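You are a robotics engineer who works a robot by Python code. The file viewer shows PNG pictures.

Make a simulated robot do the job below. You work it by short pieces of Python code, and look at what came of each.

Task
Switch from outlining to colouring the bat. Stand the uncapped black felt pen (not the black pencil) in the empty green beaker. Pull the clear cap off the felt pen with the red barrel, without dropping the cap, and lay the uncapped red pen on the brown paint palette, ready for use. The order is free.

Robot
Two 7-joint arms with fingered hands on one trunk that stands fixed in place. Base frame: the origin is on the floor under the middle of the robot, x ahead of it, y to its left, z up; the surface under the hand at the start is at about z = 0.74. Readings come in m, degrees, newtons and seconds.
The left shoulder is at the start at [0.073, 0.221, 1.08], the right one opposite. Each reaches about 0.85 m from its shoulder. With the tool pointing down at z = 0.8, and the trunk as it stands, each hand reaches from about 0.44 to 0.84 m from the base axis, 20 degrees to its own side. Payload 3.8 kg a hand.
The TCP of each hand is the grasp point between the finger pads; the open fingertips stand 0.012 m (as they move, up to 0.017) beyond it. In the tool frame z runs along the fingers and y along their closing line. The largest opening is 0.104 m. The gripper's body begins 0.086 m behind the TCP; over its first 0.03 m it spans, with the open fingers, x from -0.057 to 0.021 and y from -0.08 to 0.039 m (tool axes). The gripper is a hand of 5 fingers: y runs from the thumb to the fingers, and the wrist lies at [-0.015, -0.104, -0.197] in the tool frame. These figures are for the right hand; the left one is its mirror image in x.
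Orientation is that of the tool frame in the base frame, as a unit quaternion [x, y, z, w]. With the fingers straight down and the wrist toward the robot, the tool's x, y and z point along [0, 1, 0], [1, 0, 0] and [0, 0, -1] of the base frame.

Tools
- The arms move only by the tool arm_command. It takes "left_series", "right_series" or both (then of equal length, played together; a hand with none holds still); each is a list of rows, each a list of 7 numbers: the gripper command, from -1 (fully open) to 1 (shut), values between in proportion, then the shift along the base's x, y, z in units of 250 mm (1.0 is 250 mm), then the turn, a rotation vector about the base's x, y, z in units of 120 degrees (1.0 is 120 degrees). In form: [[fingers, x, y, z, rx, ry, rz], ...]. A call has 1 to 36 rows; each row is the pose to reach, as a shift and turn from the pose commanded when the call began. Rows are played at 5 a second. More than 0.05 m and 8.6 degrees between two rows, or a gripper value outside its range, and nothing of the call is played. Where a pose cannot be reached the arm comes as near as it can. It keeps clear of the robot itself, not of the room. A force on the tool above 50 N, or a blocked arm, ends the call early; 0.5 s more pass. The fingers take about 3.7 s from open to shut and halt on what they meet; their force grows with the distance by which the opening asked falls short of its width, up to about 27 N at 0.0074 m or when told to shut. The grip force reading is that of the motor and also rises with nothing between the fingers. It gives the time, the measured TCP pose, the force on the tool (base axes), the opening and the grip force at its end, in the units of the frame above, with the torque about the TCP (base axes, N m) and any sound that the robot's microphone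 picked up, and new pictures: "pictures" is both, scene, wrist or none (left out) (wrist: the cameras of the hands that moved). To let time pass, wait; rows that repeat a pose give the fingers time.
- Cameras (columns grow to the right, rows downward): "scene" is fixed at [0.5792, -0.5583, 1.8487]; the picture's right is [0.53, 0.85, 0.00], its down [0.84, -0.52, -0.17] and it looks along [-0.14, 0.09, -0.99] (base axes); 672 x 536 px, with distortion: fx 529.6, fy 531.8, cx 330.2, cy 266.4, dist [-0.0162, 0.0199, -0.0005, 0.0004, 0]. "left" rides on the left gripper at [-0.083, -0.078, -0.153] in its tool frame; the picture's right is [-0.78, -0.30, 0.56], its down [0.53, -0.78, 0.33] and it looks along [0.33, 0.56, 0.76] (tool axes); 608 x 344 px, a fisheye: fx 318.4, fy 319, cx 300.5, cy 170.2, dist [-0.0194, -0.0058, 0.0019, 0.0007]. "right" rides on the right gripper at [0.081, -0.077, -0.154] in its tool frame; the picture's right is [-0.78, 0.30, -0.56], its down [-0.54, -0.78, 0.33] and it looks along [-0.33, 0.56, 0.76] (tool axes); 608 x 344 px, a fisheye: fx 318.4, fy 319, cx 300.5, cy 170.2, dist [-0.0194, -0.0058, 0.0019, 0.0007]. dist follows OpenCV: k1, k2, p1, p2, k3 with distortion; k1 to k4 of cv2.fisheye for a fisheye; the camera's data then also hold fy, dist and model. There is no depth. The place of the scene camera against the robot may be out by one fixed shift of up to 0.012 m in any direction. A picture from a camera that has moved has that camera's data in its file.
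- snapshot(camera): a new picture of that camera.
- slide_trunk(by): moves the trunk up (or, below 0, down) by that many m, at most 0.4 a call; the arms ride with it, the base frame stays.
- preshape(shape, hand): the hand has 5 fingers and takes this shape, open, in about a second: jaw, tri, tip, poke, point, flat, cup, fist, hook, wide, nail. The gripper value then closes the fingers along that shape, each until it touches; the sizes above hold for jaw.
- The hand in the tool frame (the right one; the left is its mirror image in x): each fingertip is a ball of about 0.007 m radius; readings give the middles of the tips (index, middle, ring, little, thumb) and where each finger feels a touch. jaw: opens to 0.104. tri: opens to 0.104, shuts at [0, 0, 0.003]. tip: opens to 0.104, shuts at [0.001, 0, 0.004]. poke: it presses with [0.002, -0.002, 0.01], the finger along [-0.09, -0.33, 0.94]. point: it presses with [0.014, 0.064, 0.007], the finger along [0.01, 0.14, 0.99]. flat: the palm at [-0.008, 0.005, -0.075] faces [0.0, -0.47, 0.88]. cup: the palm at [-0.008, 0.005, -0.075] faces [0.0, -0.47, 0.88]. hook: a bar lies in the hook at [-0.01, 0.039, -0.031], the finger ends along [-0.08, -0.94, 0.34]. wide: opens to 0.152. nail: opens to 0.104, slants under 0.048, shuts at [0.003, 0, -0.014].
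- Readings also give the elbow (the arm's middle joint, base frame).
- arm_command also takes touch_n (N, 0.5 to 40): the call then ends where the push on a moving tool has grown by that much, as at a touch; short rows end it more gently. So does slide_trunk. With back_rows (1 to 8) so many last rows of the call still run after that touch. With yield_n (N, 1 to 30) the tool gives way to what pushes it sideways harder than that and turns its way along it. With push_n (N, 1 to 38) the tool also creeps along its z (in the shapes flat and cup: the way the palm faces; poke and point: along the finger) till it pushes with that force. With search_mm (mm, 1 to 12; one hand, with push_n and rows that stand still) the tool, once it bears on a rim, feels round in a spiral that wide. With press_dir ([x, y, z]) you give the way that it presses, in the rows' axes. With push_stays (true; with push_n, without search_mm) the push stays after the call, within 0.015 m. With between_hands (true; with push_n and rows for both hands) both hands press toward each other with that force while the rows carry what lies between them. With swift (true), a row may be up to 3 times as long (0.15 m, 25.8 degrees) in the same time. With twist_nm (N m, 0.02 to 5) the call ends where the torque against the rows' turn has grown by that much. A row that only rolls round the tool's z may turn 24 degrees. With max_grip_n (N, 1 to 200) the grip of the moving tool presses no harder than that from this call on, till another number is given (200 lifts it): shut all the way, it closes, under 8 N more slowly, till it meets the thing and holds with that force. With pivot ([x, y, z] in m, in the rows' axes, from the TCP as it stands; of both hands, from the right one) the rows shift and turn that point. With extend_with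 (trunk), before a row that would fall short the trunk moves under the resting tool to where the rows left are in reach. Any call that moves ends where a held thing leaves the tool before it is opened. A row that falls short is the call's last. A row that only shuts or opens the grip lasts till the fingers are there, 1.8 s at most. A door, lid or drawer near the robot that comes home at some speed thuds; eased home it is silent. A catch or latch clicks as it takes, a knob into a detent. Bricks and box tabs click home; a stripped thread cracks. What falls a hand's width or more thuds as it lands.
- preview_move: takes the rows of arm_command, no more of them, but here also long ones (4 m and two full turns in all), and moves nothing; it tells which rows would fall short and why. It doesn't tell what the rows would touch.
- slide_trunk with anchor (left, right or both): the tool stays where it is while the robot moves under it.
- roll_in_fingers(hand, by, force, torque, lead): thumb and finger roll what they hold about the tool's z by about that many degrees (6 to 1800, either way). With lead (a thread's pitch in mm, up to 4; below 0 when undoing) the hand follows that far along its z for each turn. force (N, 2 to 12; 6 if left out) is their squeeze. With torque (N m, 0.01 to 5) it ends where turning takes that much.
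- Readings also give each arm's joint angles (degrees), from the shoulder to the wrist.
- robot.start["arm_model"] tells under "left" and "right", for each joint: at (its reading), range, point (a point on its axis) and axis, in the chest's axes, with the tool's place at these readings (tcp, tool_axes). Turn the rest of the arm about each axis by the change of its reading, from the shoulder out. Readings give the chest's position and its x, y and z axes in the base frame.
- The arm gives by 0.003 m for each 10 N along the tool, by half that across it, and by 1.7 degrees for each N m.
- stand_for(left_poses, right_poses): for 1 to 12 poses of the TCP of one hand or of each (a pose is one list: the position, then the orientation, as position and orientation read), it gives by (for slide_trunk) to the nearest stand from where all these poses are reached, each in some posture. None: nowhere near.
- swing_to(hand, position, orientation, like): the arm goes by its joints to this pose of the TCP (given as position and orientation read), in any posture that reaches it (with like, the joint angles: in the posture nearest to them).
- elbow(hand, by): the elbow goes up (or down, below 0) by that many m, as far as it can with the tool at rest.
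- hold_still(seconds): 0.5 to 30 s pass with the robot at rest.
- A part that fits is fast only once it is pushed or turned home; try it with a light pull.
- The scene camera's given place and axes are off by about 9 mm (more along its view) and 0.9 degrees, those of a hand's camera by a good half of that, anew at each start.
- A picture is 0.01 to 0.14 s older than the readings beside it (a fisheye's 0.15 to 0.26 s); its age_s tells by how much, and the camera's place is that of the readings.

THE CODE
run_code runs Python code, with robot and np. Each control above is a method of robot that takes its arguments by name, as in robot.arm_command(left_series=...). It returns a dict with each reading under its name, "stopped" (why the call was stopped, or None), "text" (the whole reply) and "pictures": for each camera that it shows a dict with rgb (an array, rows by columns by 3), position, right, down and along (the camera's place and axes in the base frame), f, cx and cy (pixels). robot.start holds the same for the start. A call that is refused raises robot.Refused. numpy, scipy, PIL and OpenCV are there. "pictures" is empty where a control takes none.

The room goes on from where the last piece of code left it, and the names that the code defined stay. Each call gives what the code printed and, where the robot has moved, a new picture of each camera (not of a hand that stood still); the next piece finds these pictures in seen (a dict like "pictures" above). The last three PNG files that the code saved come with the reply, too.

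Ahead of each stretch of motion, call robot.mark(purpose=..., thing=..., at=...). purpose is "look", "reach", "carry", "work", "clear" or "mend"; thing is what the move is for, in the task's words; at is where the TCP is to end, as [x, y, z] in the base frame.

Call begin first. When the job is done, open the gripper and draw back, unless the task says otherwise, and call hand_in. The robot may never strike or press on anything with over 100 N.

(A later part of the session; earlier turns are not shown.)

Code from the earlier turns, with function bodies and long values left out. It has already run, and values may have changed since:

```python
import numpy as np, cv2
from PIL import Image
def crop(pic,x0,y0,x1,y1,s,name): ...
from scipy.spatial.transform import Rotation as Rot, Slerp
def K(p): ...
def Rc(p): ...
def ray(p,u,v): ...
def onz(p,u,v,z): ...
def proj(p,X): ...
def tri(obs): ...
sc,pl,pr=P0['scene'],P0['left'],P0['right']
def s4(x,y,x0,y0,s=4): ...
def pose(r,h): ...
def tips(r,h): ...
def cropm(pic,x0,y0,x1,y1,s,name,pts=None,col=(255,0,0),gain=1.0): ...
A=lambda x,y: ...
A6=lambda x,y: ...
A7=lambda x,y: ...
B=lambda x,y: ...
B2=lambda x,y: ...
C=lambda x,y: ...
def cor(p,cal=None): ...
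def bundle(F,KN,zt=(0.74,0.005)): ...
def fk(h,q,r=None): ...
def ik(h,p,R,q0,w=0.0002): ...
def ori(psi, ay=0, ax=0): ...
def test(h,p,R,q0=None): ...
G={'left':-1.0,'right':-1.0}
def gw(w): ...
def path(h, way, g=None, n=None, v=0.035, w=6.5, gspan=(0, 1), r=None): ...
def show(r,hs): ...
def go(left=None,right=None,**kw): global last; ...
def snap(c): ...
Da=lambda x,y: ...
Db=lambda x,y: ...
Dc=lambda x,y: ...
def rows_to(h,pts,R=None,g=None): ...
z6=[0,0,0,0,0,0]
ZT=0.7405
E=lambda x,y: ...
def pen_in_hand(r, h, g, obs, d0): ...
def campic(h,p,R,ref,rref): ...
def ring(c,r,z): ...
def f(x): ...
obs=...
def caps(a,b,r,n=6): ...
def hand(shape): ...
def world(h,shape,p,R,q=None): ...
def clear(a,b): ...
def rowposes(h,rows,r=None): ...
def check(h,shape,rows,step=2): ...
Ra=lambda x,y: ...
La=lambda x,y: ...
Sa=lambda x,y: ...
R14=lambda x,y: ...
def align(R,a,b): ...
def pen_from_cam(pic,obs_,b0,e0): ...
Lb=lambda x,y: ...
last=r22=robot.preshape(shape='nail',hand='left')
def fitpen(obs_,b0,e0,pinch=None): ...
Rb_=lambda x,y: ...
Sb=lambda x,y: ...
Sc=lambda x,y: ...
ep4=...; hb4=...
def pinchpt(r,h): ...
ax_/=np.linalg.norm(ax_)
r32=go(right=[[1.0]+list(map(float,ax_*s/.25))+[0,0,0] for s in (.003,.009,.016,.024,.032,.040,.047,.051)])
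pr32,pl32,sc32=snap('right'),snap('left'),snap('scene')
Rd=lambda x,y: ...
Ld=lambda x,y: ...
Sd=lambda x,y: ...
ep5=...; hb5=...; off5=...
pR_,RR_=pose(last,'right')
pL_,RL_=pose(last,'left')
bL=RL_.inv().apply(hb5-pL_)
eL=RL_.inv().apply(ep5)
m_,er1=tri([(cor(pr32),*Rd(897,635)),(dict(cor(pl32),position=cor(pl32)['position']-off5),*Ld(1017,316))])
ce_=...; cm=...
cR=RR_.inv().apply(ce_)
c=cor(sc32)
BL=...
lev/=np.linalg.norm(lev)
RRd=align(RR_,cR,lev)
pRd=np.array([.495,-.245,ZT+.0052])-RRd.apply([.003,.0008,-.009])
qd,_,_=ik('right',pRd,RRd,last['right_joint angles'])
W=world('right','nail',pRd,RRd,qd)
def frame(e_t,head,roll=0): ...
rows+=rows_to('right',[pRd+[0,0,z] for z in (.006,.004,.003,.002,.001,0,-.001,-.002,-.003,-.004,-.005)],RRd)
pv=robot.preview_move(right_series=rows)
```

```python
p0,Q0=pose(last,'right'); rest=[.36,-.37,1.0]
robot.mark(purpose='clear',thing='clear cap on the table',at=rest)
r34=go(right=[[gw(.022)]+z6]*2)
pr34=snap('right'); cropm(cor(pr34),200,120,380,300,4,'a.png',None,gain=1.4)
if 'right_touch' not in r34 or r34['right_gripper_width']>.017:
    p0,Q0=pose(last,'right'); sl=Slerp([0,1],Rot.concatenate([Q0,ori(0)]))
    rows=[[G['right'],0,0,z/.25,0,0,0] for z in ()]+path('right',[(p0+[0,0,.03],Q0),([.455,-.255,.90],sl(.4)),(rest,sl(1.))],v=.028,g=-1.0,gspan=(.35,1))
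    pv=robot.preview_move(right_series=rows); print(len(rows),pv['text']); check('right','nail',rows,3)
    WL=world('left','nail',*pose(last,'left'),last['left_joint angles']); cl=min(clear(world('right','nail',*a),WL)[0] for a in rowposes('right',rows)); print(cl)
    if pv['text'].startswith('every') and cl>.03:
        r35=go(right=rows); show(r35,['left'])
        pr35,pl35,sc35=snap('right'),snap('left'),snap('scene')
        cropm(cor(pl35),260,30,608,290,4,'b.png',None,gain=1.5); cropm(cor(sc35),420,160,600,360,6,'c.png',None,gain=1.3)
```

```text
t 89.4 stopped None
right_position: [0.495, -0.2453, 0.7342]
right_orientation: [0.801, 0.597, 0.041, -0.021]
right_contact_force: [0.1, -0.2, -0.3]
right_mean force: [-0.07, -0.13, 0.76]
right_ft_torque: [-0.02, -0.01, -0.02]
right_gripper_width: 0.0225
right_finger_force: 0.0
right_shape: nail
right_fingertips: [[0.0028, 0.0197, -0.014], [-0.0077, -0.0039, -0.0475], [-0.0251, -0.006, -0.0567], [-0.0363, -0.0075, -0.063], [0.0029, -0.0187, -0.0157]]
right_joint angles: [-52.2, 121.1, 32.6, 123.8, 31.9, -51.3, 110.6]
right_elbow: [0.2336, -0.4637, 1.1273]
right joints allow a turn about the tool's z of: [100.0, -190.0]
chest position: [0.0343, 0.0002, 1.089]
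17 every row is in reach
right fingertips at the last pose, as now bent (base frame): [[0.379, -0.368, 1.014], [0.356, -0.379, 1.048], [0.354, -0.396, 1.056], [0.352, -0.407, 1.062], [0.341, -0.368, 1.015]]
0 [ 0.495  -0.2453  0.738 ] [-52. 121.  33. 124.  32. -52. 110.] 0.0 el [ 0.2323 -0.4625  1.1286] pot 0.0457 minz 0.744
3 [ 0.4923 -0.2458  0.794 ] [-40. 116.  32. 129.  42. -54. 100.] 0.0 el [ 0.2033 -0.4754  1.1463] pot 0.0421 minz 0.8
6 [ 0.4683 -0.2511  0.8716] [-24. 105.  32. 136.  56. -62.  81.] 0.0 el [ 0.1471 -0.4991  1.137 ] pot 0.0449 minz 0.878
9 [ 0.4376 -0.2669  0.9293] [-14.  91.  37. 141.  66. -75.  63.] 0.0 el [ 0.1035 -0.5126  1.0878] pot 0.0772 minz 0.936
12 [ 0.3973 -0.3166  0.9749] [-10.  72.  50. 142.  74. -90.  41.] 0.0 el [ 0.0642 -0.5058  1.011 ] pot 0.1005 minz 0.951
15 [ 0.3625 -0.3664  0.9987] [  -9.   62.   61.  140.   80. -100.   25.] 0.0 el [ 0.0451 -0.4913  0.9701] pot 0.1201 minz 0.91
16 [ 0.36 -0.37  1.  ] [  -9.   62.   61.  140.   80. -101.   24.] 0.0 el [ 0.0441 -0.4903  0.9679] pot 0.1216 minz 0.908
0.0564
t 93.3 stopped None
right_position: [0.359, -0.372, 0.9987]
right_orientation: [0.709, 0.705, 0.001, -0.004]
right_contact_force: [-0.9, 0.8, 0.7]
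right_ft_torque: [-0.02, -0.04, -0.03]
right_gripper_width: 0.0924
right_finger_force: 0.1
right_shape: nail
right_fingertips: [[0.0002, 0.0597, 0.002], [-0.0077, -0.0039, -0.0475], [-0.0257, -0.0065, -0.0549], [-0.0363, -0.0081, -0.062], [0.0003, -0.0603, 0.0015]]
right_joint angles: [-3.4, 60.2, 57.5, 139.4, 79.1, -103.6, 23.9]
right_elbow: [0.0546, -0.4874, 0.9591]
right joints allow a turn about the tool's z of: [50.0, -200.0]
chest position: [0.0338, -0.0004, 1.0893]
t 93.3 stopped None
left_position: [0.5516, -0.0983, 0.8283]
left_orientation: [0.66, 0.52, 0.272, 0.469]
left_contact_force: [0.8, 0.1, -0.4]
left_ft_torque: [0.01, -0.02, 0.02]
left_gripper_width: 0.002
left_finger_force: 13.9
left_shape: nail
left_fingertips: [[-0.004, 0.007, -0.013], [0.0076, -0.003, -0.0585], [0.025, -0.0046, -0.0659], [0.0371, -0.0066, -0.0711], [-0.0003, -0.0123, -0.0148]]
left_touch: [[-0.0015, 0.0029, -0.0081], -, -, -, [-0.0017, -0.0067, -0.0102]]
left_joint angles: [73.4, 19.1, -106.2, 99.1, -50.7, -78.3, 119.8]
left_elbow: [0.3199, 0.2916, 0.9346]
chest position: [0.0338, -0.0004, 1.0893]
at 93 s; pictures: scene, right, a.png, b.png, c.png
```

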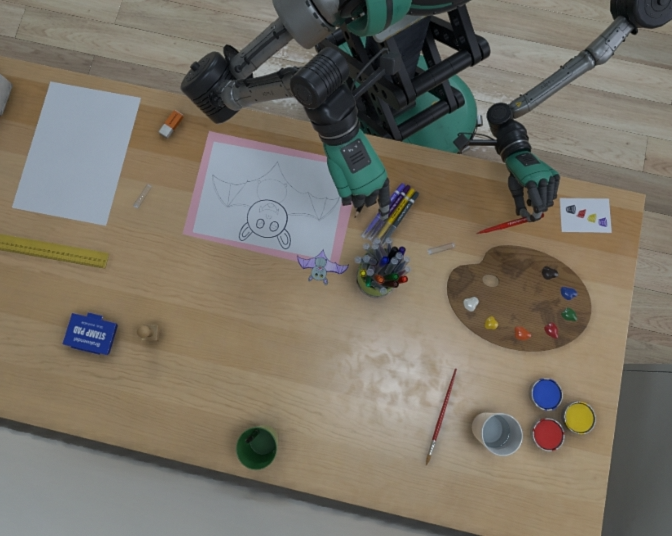

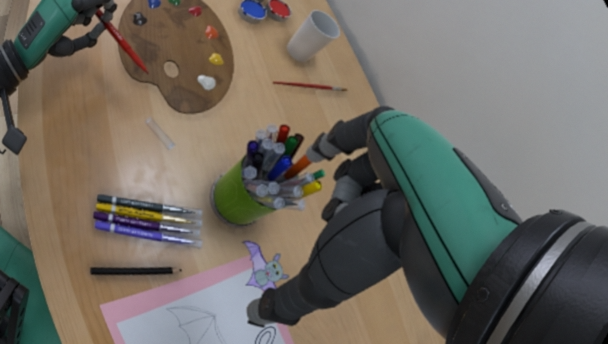

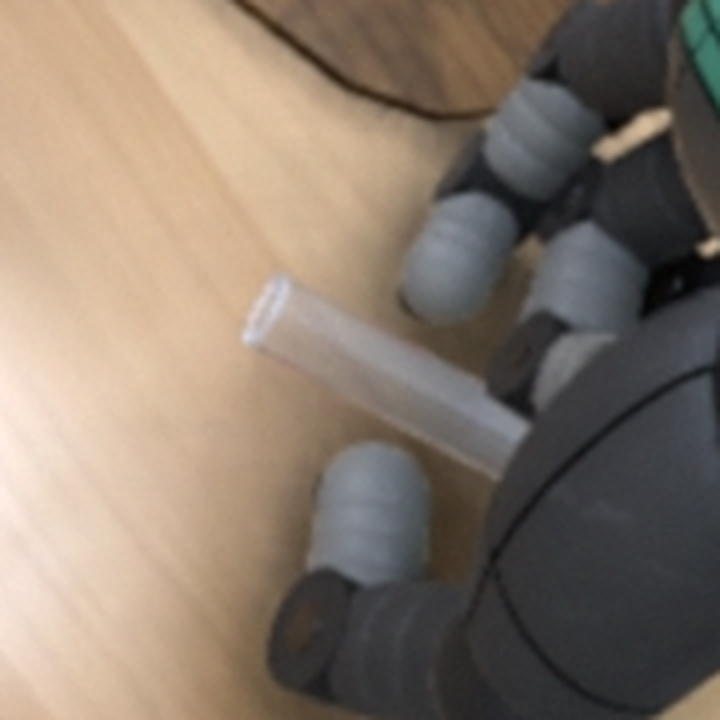

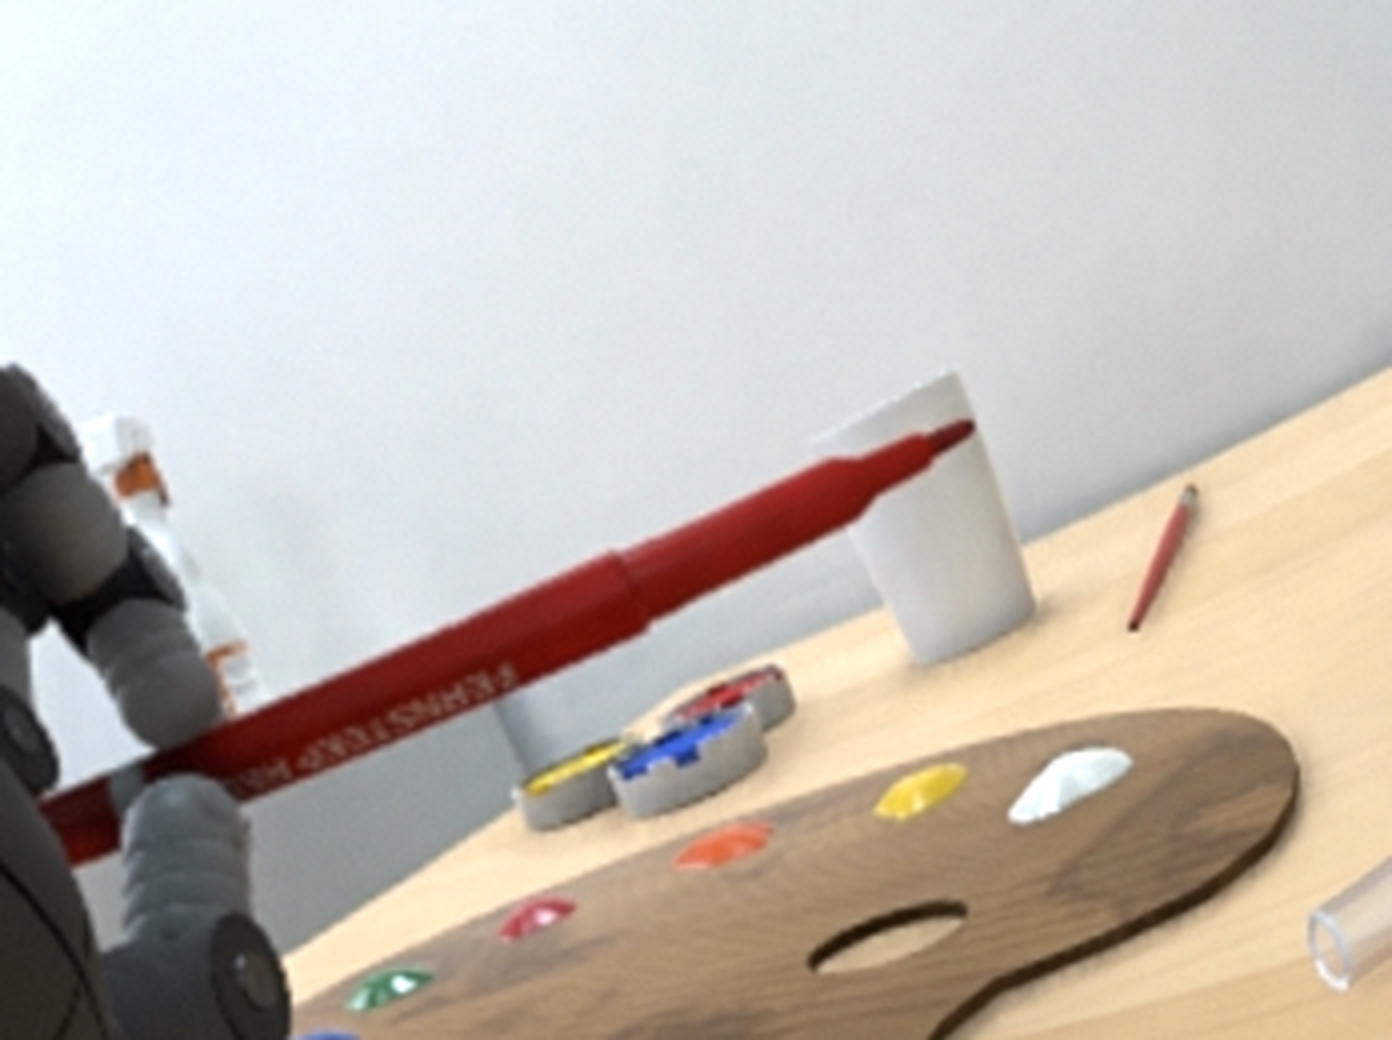

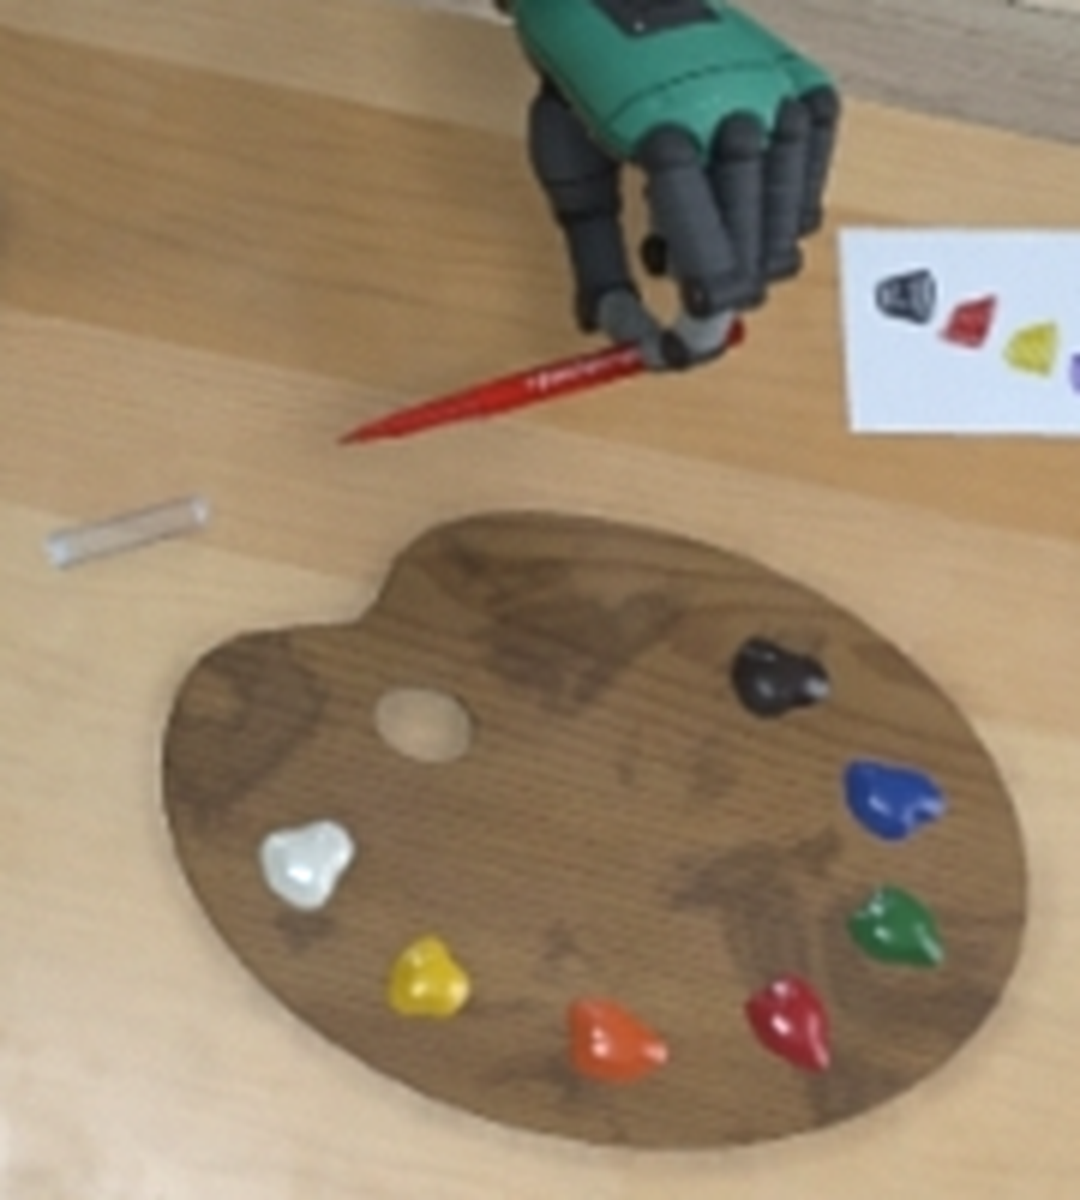

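```python
eL=np.array([-.993,-.06,.10]); eL/=np.linalg.norm(eL); bL=np.array([-.003,-.0025,-.0082])-eL*.032
Rp=frame(eL,-116,6); ew=Rp.apply(eL); ctr=np.array([.671,-.173,.7395+.003+.005]); pP=ctr-ew*.069-Rp.apply(bL)+[.001,.004,0]
rows=path('left',[(pP+[-.008,.002,.06],Slerp([0,1],Rot.concatenate([pose(last,'left')[1],Rp]))(.9)),(pP+[0,0,.024],Rp)],v=.016,w=5.5)
pv=robot.preview_move(left_series=rows+rows_to('left',[pP-[0,0,.004]],Rp)); print(len(rows),pv['text']); check('left','nail',rows,4)
if pv['text'].startswith('every'):
    robot.mark(purpose='carry',thing='uncapped red pen to the brown paint palette',at=list(map(float,pP)))
    r36=go(left=rows)
    pr36,pl36,sc36=snap('right'),snap('left'),snap('scene'); p,R=pose(r36,'left'); mk=np.array([p+R.apply(bL+eL*s) for s in (0,.024,.092,.138)])
    cropm(cor(pr36),100,0,280,120,6,'a.png',mk,gain=1.4); cropm(cor(pl36),260,30,608,290,4,'b.png',mk,gain=1.5); cropm(cor(sc36),460,220,610,360,7,'c.png',mk,gain=1.3)
```

```text
17 every row is in reach
left fingertips at the last pose, as now bent (base frame): [[0.696, -0.139, 0.75], [0.689, -0.118, 0.792], [0.695, -0.101, 0.798], [0.697, -0.089, 0.801], [0.68, -0.128, 0.749]]
0 [ 0.5544 -0.099   0.8283] [  74.   19. -106.   99.  -50.  -77.  120.] 0.0 el [0.318  0.2896 0.9353] pot 0.2316 minz 0.769
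4 [ 0.6082 -0.1132  0.8256] [  81.   18. -101.   95.  -27.  -62.  112.] 0.0 el [0.336  0.2849 0.9684] pot 0.1993 minz 0.802
8 [ 0.6577 -0.1263  0.8154] [  91.   12. -100.   81.    9.  -45.   93.] 0.0 el [0.3568 0.2555 1.0164] pot 0.1846 minz 0.805
12 [ 0.6853 -0.1334  0.7975] [  96.    1. -100.   56.   56.  -38.   55.] 0.0 el [0.3622 0.1978 1.0395] pot 0.1895 minz 0.8
16 [ 0.6921 -0.1351  0.7633] [ 91.  -6. -97.  40.  67. -37.  38.] 0.0 el [0.353  0.1595 1.0198] pot 0.1868 minz 0.769
t 97.3 stopped None
left_position: [0.6924, -0.1328, 0.7625]
left_orientation: [0.831, 0.552, -0.016, 0.071]
left_contact_force: [1.0, -1.1, 0.2]
left_ft_torque: [0.02, -0.01, 0.0]
left_gripper_width: 0.0026
left_finger_force: 13.7
left_shape: nail
left_fingertips: [[-0.004, 0.007, -0.013], [0.0076, -0.003, -0.0585], [0.025, -0.0046, -0.0659], [0.0371, -0.0066, -0.0711], [-0.0019, -0.0125, -0.015]]
left_touch: [[-0.0005, 0.0006, -0.0093], -, -, -, [-0.0013, -0.0085, -0.0095]]
left_joint angles: [90.6, -5.9, -95.4, 40.3, 65.6, -38.1, 37.5]
left_elbow: [0.3513, 0.1626, 1.0155]
left joints allow a turn about the tool's z of: [10.0, -30.0]
chest position: [0.034, -0.0004, 1.0891]
at 97 s; pictures: scene, left, a.png, b.png, c.png
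```

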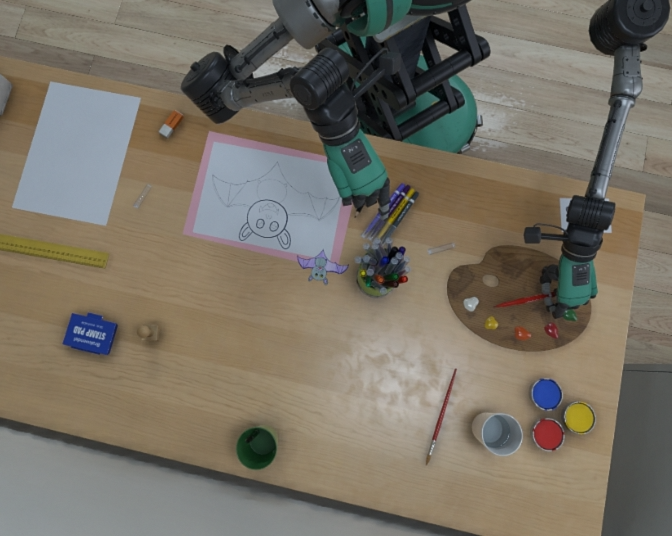

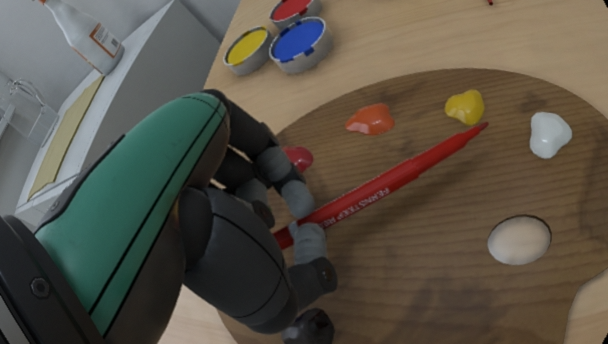

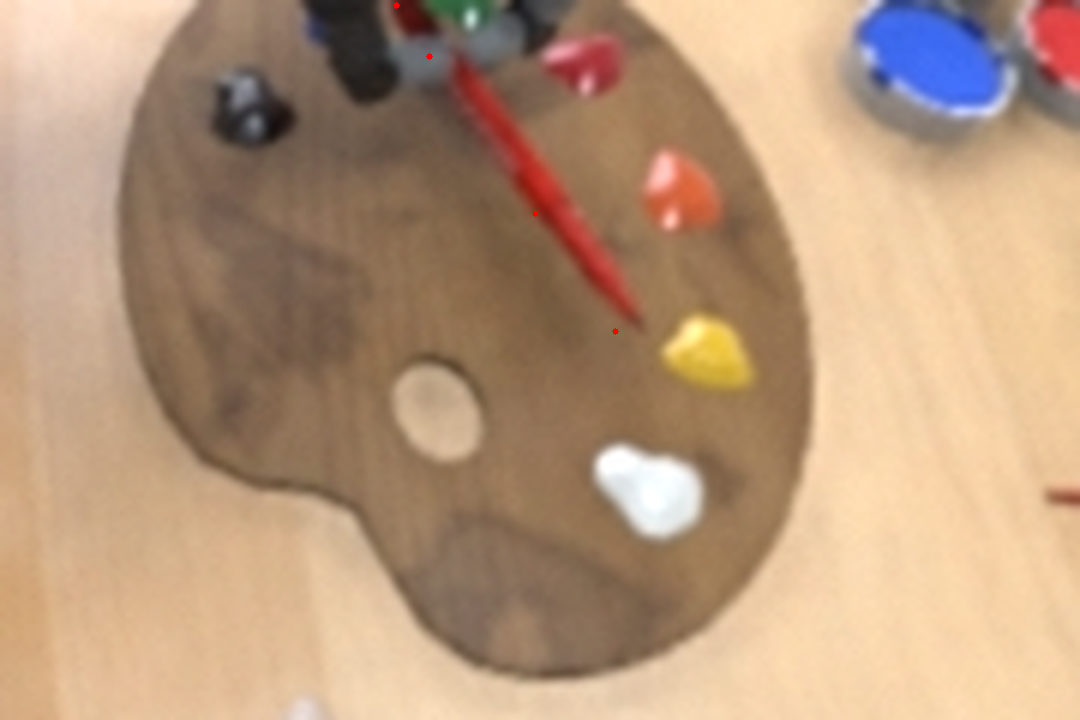

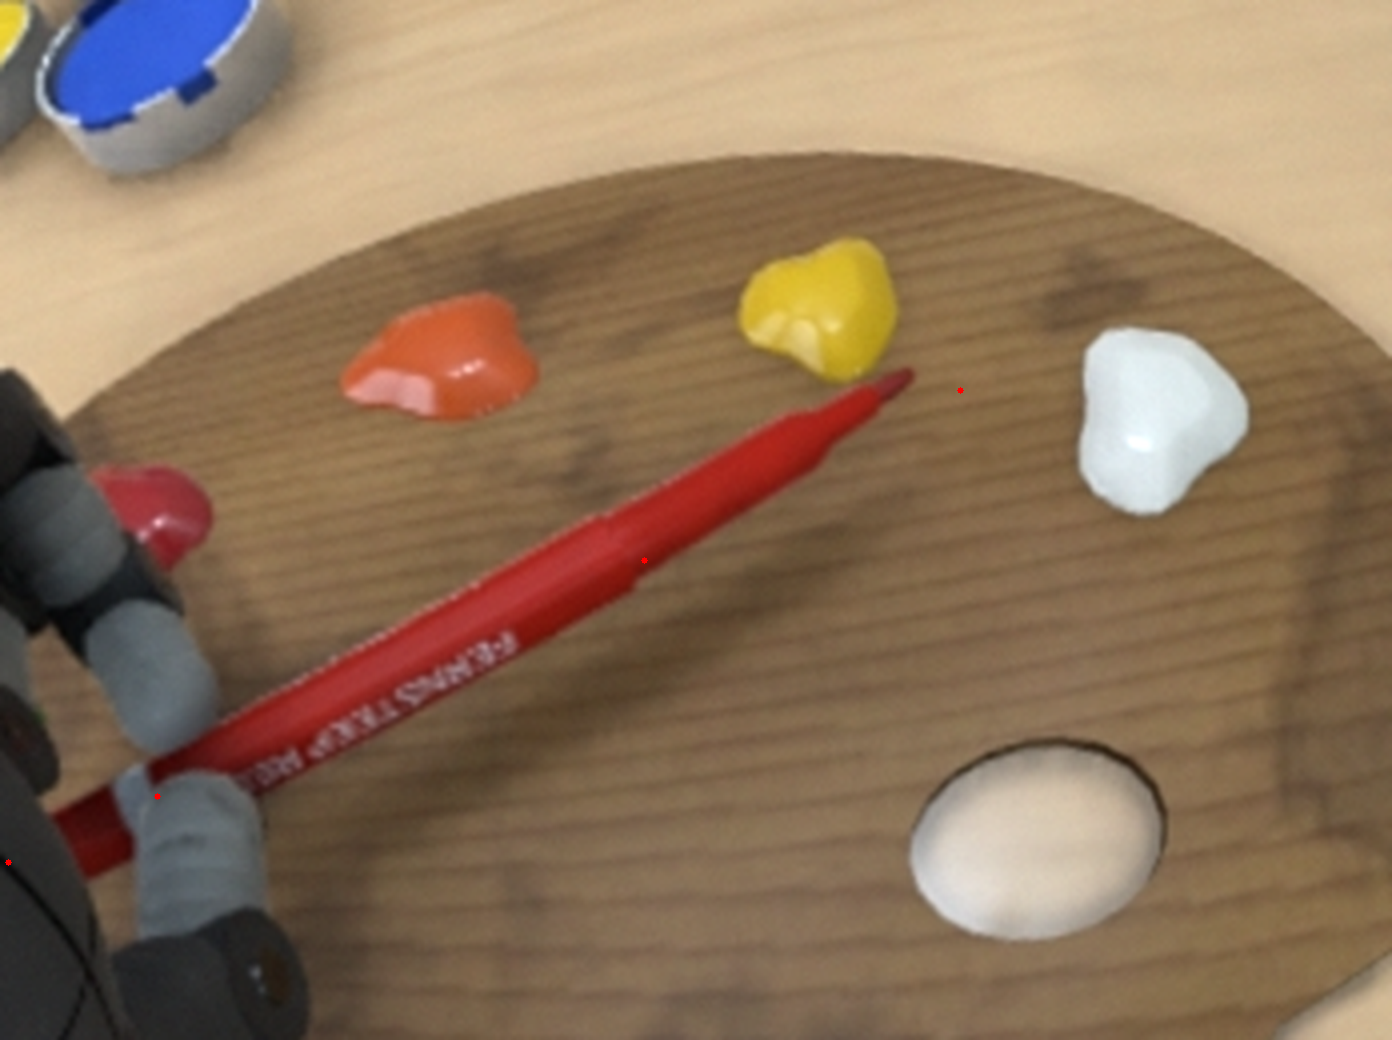

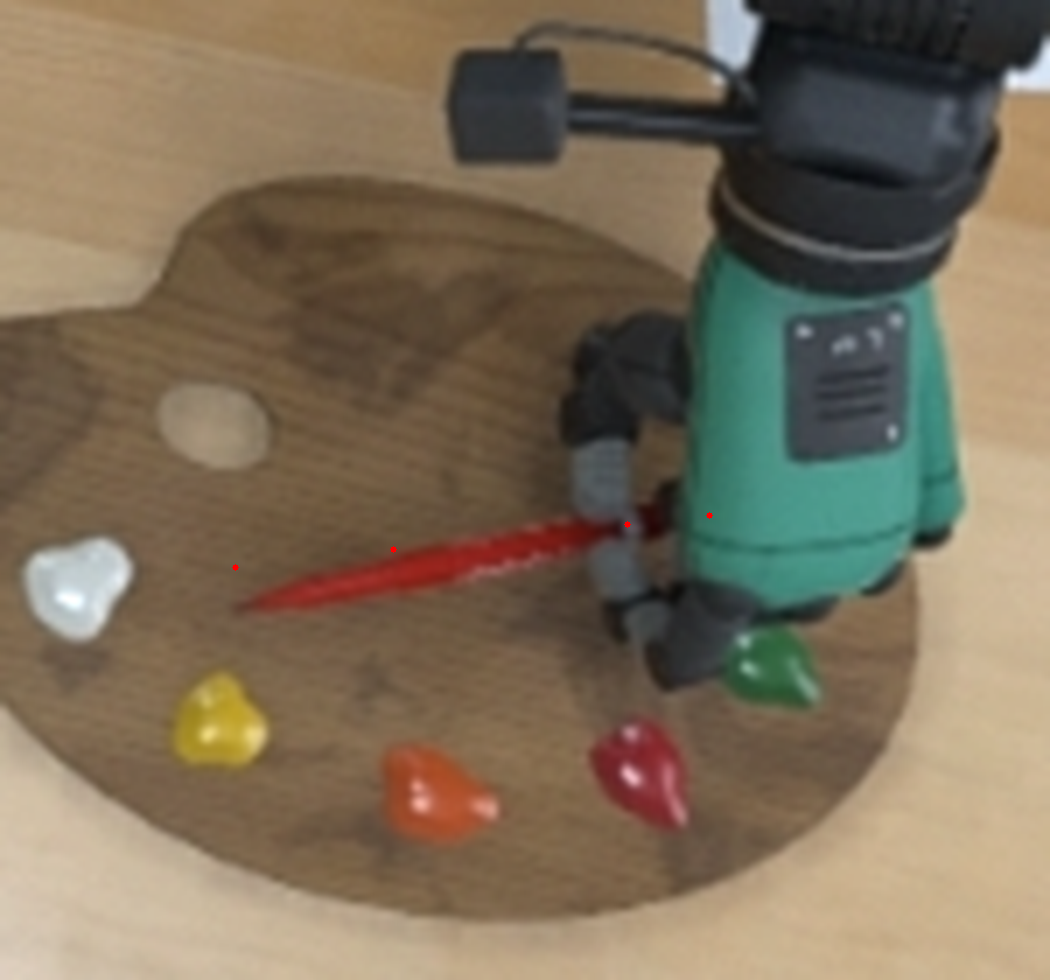

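```python
T,er=tri([(cor(pr36),*s4(645,329,100,0,6)),(cor(sc36),*s4(233,611,460,220,7))]); p,R=pose(last,'left'); pn=p+R.apply([-.003,-.0025,-.0082]); print(T,er,pn,np.linalg.norm(T-pn))
ec=(T-pn)/np.linalg.norm(T-pn); print(ec,np.degrees(np.arctan2(ec[1],ec[0])))
hd=np.radians(-113); Rp2=align(R,R.inv().apply(ec),np.array([np.cos(hd),np.sin(hd),0.])); print(np.degrees((Rp2*R.inv()).as_rotvec()))
pP2=np.array([pn[0]-.002,pn[1],.7475])-Rp2.apply([-.003,-.0025,-.0082])
rows=path('left',[(pP2+[0,0,.006],Rp2)],n=5)+rows_to('left',[pP2+[0,0,z] for z in (.004,.003,.002,.001,0,-.001,-.002,-.003,-.004,-.005,-.006,-.007)],Rp2)
pv=robot.preview_move(left_series=rows); print(pv['text'])
if pv['text'].startswith('every') and abs(ec[2])<.12:
    r37=go(left=rows,touch_n=1.8)
    pr37,pl37,sc37=snap('right'),snap('left'),snap('scene')
    cropm(cor(pr37),100,0,280,120,6,'a.png',None,gain=1.4); cropm(cor(pl37),260,30,608,330,3,'b.png',None,gain=1.5)
```

```text
[ 0.6527 -0.2348  0.7665] [0.0004211020212396667, 0.00042110202123962184] [ 0.6885 -0.1335  0.7707] 0.10752591474472487
[-0.3327 -0.9422 -0.0384] -109.44878066268522
[-2.0282  0.8609 -3.5495]
every row is in reach
left fingertips at the last pose, as now bent (base frame): [[0.694, -0.14, 0.748], [0.689, -0.117, 0.789], [0.696, -0.1, 0.794], [0.699, -0.088, 0.797], [0.677, -0.129, 0.747]]
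t 100.5 stopped stopped in row 13 (left hand): the force on the tool changed by as much as was asked; the commanded pose now lies on the row's line, as far along as the tool got
left_position: [0.6902, -0.1343, 0.7391]
left_orientation: [0.845, 0.527, -0.035, 0.082]
left_contact_force: [0.6, 0.1, 2.1]
left_ft_torque: [0.05, 0.02, -0.01]
left_gripper_width: 0.0028
left_finger_force: 14.0
left_shape: nail
left_fingertips: [[-0.0053, 0.0068, -0.0129], [0.0076, -0.003, -0.0585], [0.025, -0.0046, -0.0659], [0.0371, -0.0066, -0.0711], [-0.0021, -0.0116, -0.016]]
left_touch: [[-0.0062, 0.0024, -0.0085], -, -, -, [-0.0055, -0.0075, -0.0094]]
left_joint angles: [86.6, -7.0, -92.2, 35.2, 70.9, -34.1, 26.3]
left_elbow: [0.3478, 0.1562, 0.9997]
left joints allow a turn about the tool's z of: [0.0, -40.0]
chest position: [0.0337, -0.0004, 1.0891]
stopped in row 13 (left hand): the force on the tool changed by as much as was asked; the commanded pose now lies on the row's line, as far along as the tool got
at 100 s; pictures: scene, left, a.png, b.png
```

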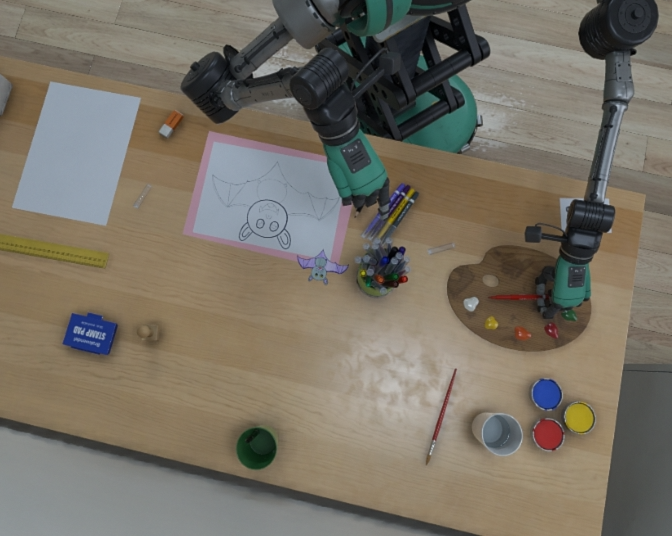

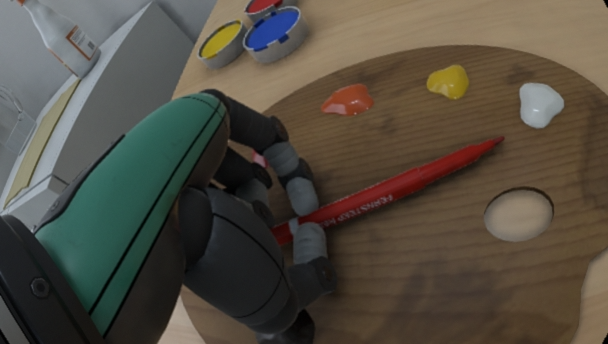

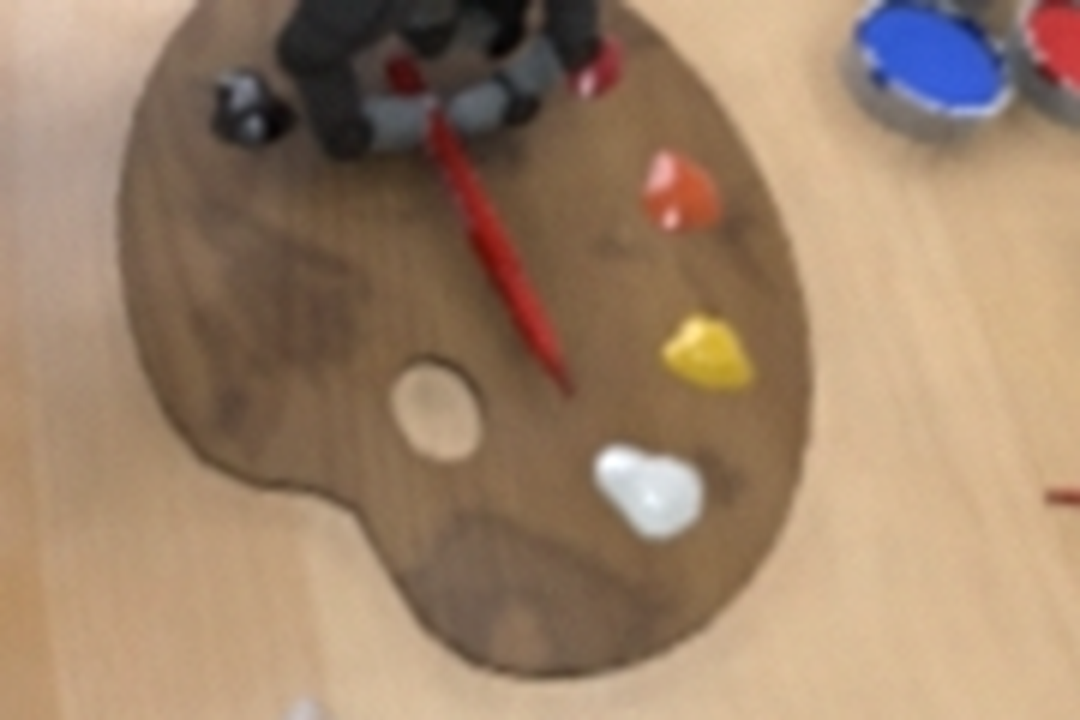

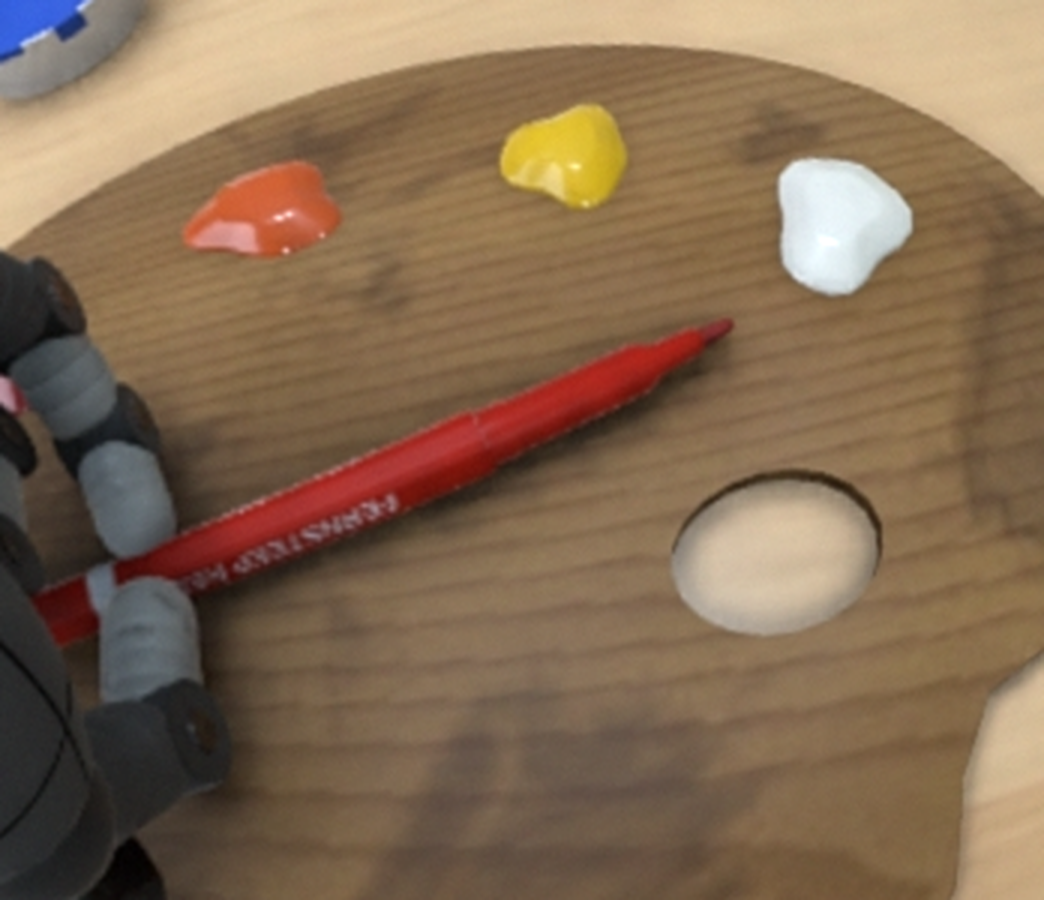

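```python
rest=[.52,-.03,.98]
robot.mark(purpose='clear',thing='uncapped red pen on the palette',at=rest)
r38=go(left=[[gw(.021)]+z6]*2)
pl38=snap('left'); cropm(cor(pl38),260,30,608,330,3,'b.png',None,gain=1.5)
if r38['left_gripper_width']>.016:
    p0,Q0=pose(last,'left'); sl=Slerp([0,1],Rot.concatenate([Q0,ori(-15)]))
    rows=path('left',[(p0+[0,0,.035],Q0),(rest,sl(1.))],v=.025,g=-1.0,gspan=(.3,.9))
    pv=robot.preview_move(left_series=rows); print(len(rows),pv['text'])
    if pv['text'].startswith('every'):
        r39=go(left=rows); show(r39,['right'])
        sc39=snap('scene'); cropm(cor(sc39),340,150,610,370,4,'a.png',None,gain=1.3)
        df=np.abs(cv2.GaussianBlur(sc39['rgb'],(3,3),0).astype(int)-cv2.GaussianBlur(sc['rgb'],(3,3),0)).max(2)
        Image.fromarray(np.clip(df*4,0,255).astype(np.uint8)).resize((1344,1072)).save('c.png')
```

```text
t 102.2 stopped None
left_position: [0.6899, -0.1343, 0.7391]
left_orientation: [0.845, 0.527, -0.036, 0.082]
left_contact_force: [-0.8, -0.6, 0.6]
left_mean force: [0.25, -0.19, 0.71]
left_ft_torque: [0.02, 0.03, 0.04]
left_gripper_width: 0.0249
left_finger_force: 0.1
left_shape: nail
left_fingertips: [[-0.0019, 0.0177, -0.0133], [0.0093, -0.0035, -0.0472], [0.026, -0.0065, -0.056], [0.0359, -0.0093, -0.0621], [-0.0024, -0.0221, -0.0151]]
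left_touch: [-, -, -, -, [0.0034, -0.0247, -0.0086]]
left_joint angles: [86.6, -6.9, -92.2, 35.5, 70.8, -34.1, 26.4]
left_elbow: [0.3498, 0.1559, 0.9994]
left joints allow a turn about the tool's z of: [0.0, -40.0]
chest position: [0.0339, -0.0005, 1.0891]
18 every row is in reach
left fingertips at the last pose, as now bent (base frame): [[0.537, -0.038, 0.994], [0.518, -0.021, 1.028], [0.52, -0.005, 1.037], [0.521, 0.006, 1.044], [0.498, -0.027, 0.996]]
t 106.3 stopped None
left_position: [0.5211, -0.031, 0.9825]
left_orientation: [0.795, 0.607, -0.002, -0.001]
left_contact_force: [1.0, -0.2, -0.2]
left_ft_torque: [-0.03, -0.03, 0.01]
left_gripper_width: 0.0972
left_finger_force: 0.1
left_shape: nail
left_fingertips: [[0.0001, 0.0579, 0.0027], [0.0093, -0.0035, -0.0472], [0.0251, -0.007, -0.0558], [0.0357, -0.0081, -0.0625], [-0.0004, -0.0599, 0.0013]]
left_joint angles: [116.0, 26.9, -87.5, 105.9, 70.4, -79.0, 66.4]
left_elbow: [0.338, 0.3266, 1.1436]
left joints allow a turn about the tool's z of: [140.0, -120.0]
chest position: [0.034, -0.0004, 1.0888]
t 106.3 stopped None
right_position: [0.3591, -0.372, 0.9986]
right_orientation: [0.706, 0.708, 0.001, -0.003]
right_contact_force: [0.1, -0.1, 0.2]
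right_ft_torque: [0.0, 0.03, 0.0]
right_gripper_width: 0.1039
right_finger_force: 0.1
right_shape: nail
right_fingertips: [[-0.0005, 0.0585, 0.002], [-0.0077, -0.0039, -0.0475], [-0.0257, -0.0065, -0.0549], [-0.0363, -0.0081, -0.062], [0.0002, -0.0595, 0.0029]]
right_joint angles: [-3.2, 60.3, 57.5, 139.1, 79.4, -103.6, 23.4]
right_elbow: [0.0546, -0.4874, 0.9591]
chest position: [0.034, -0.0004, 1.0888]
at 107 s; pictures: scene, left, b.png, a.png, c.png
```

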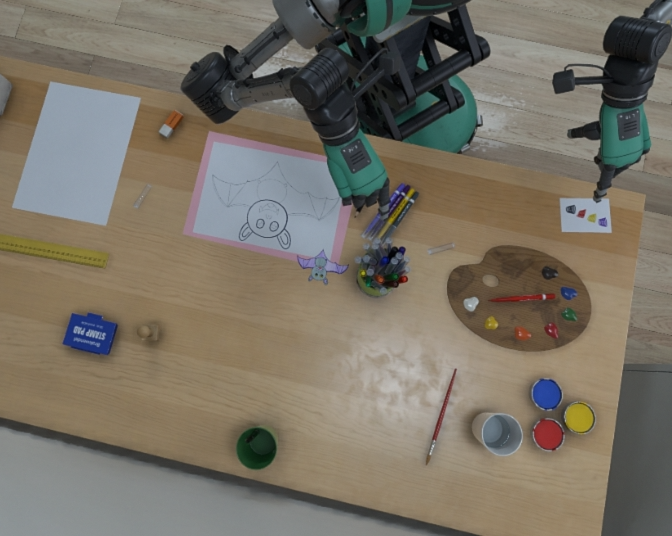

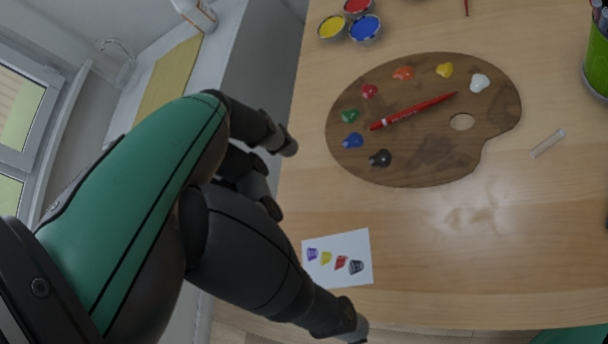

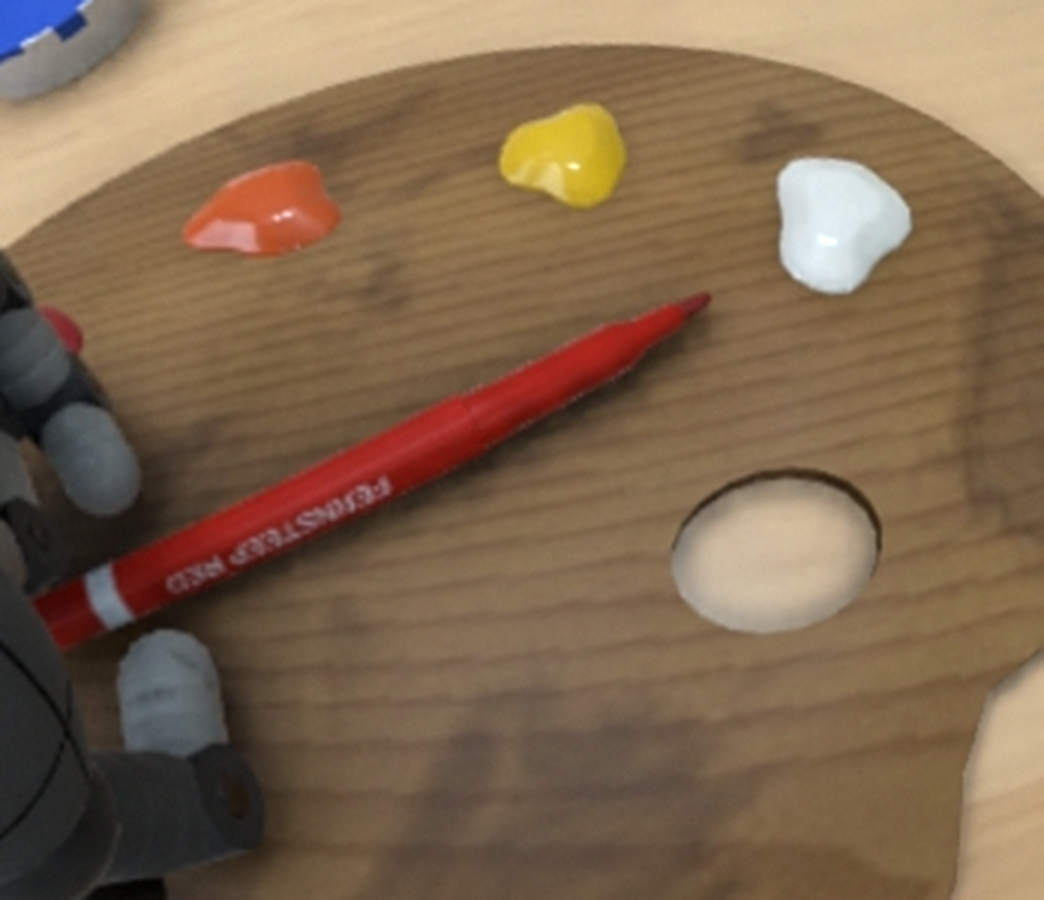

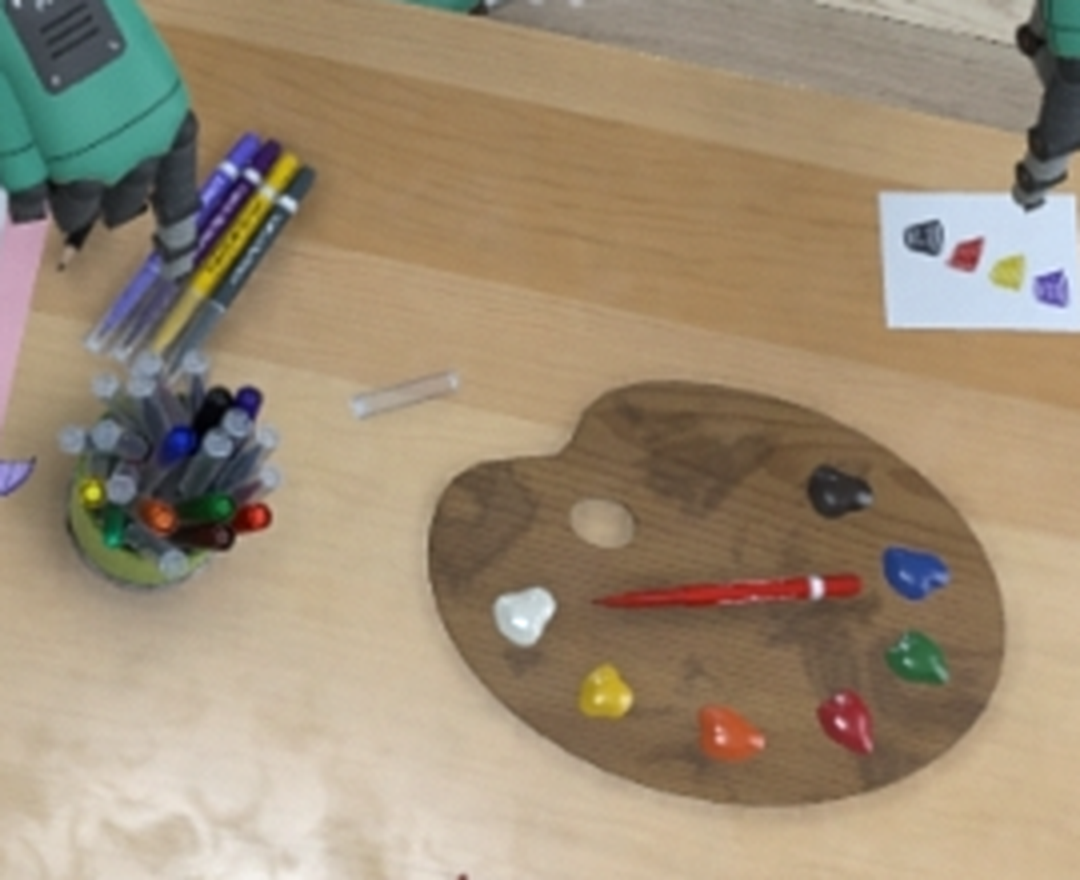

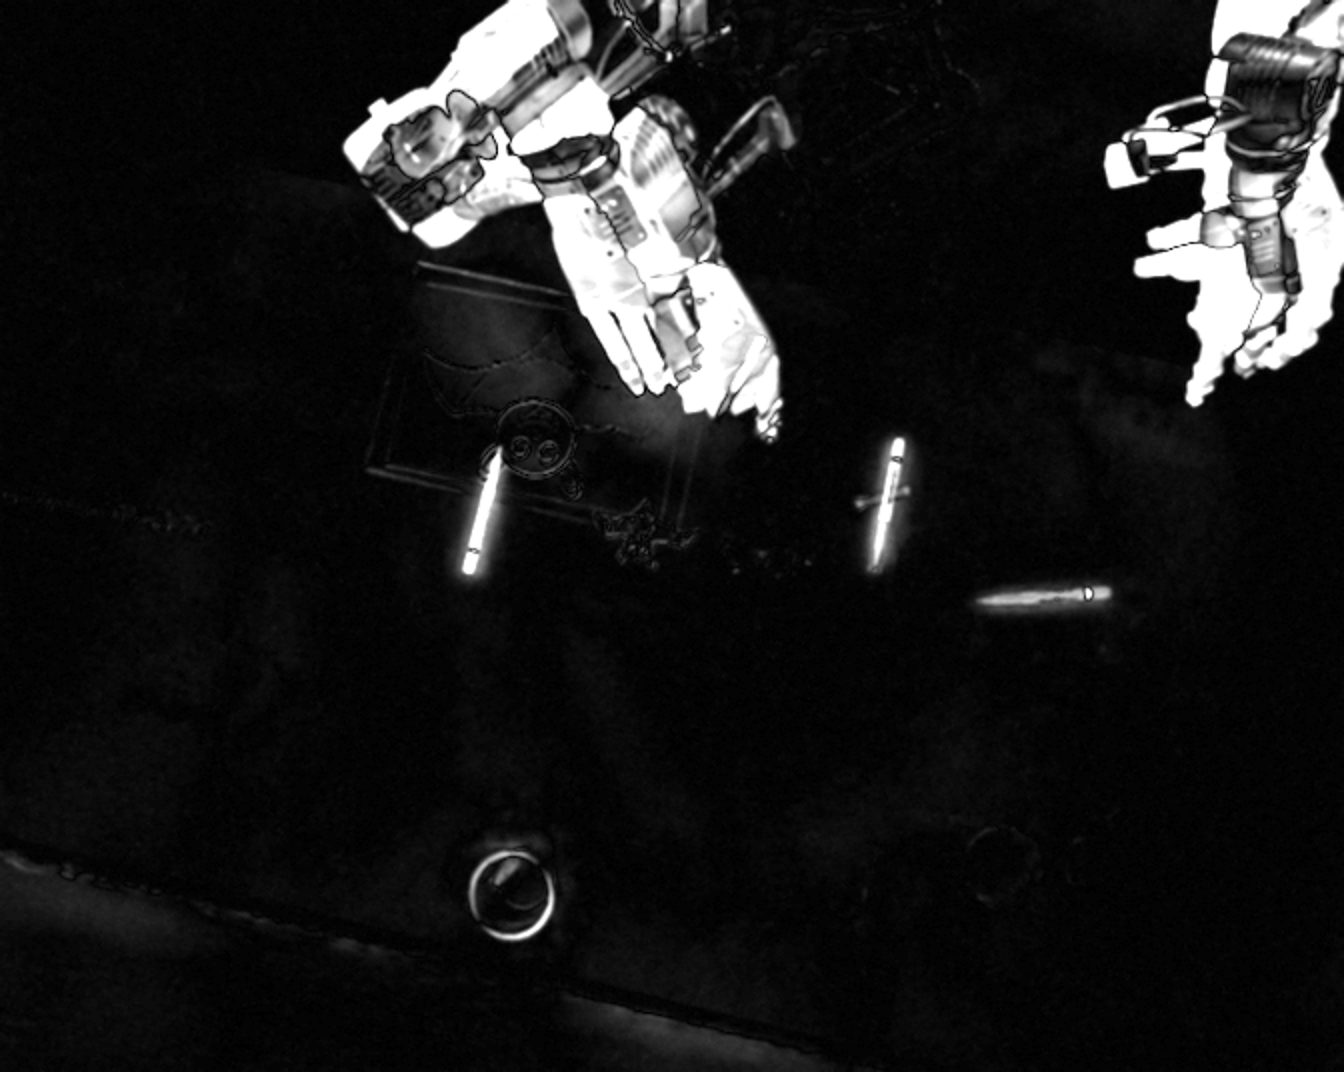

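Request:
hand_in()

```text
Handed in.
```

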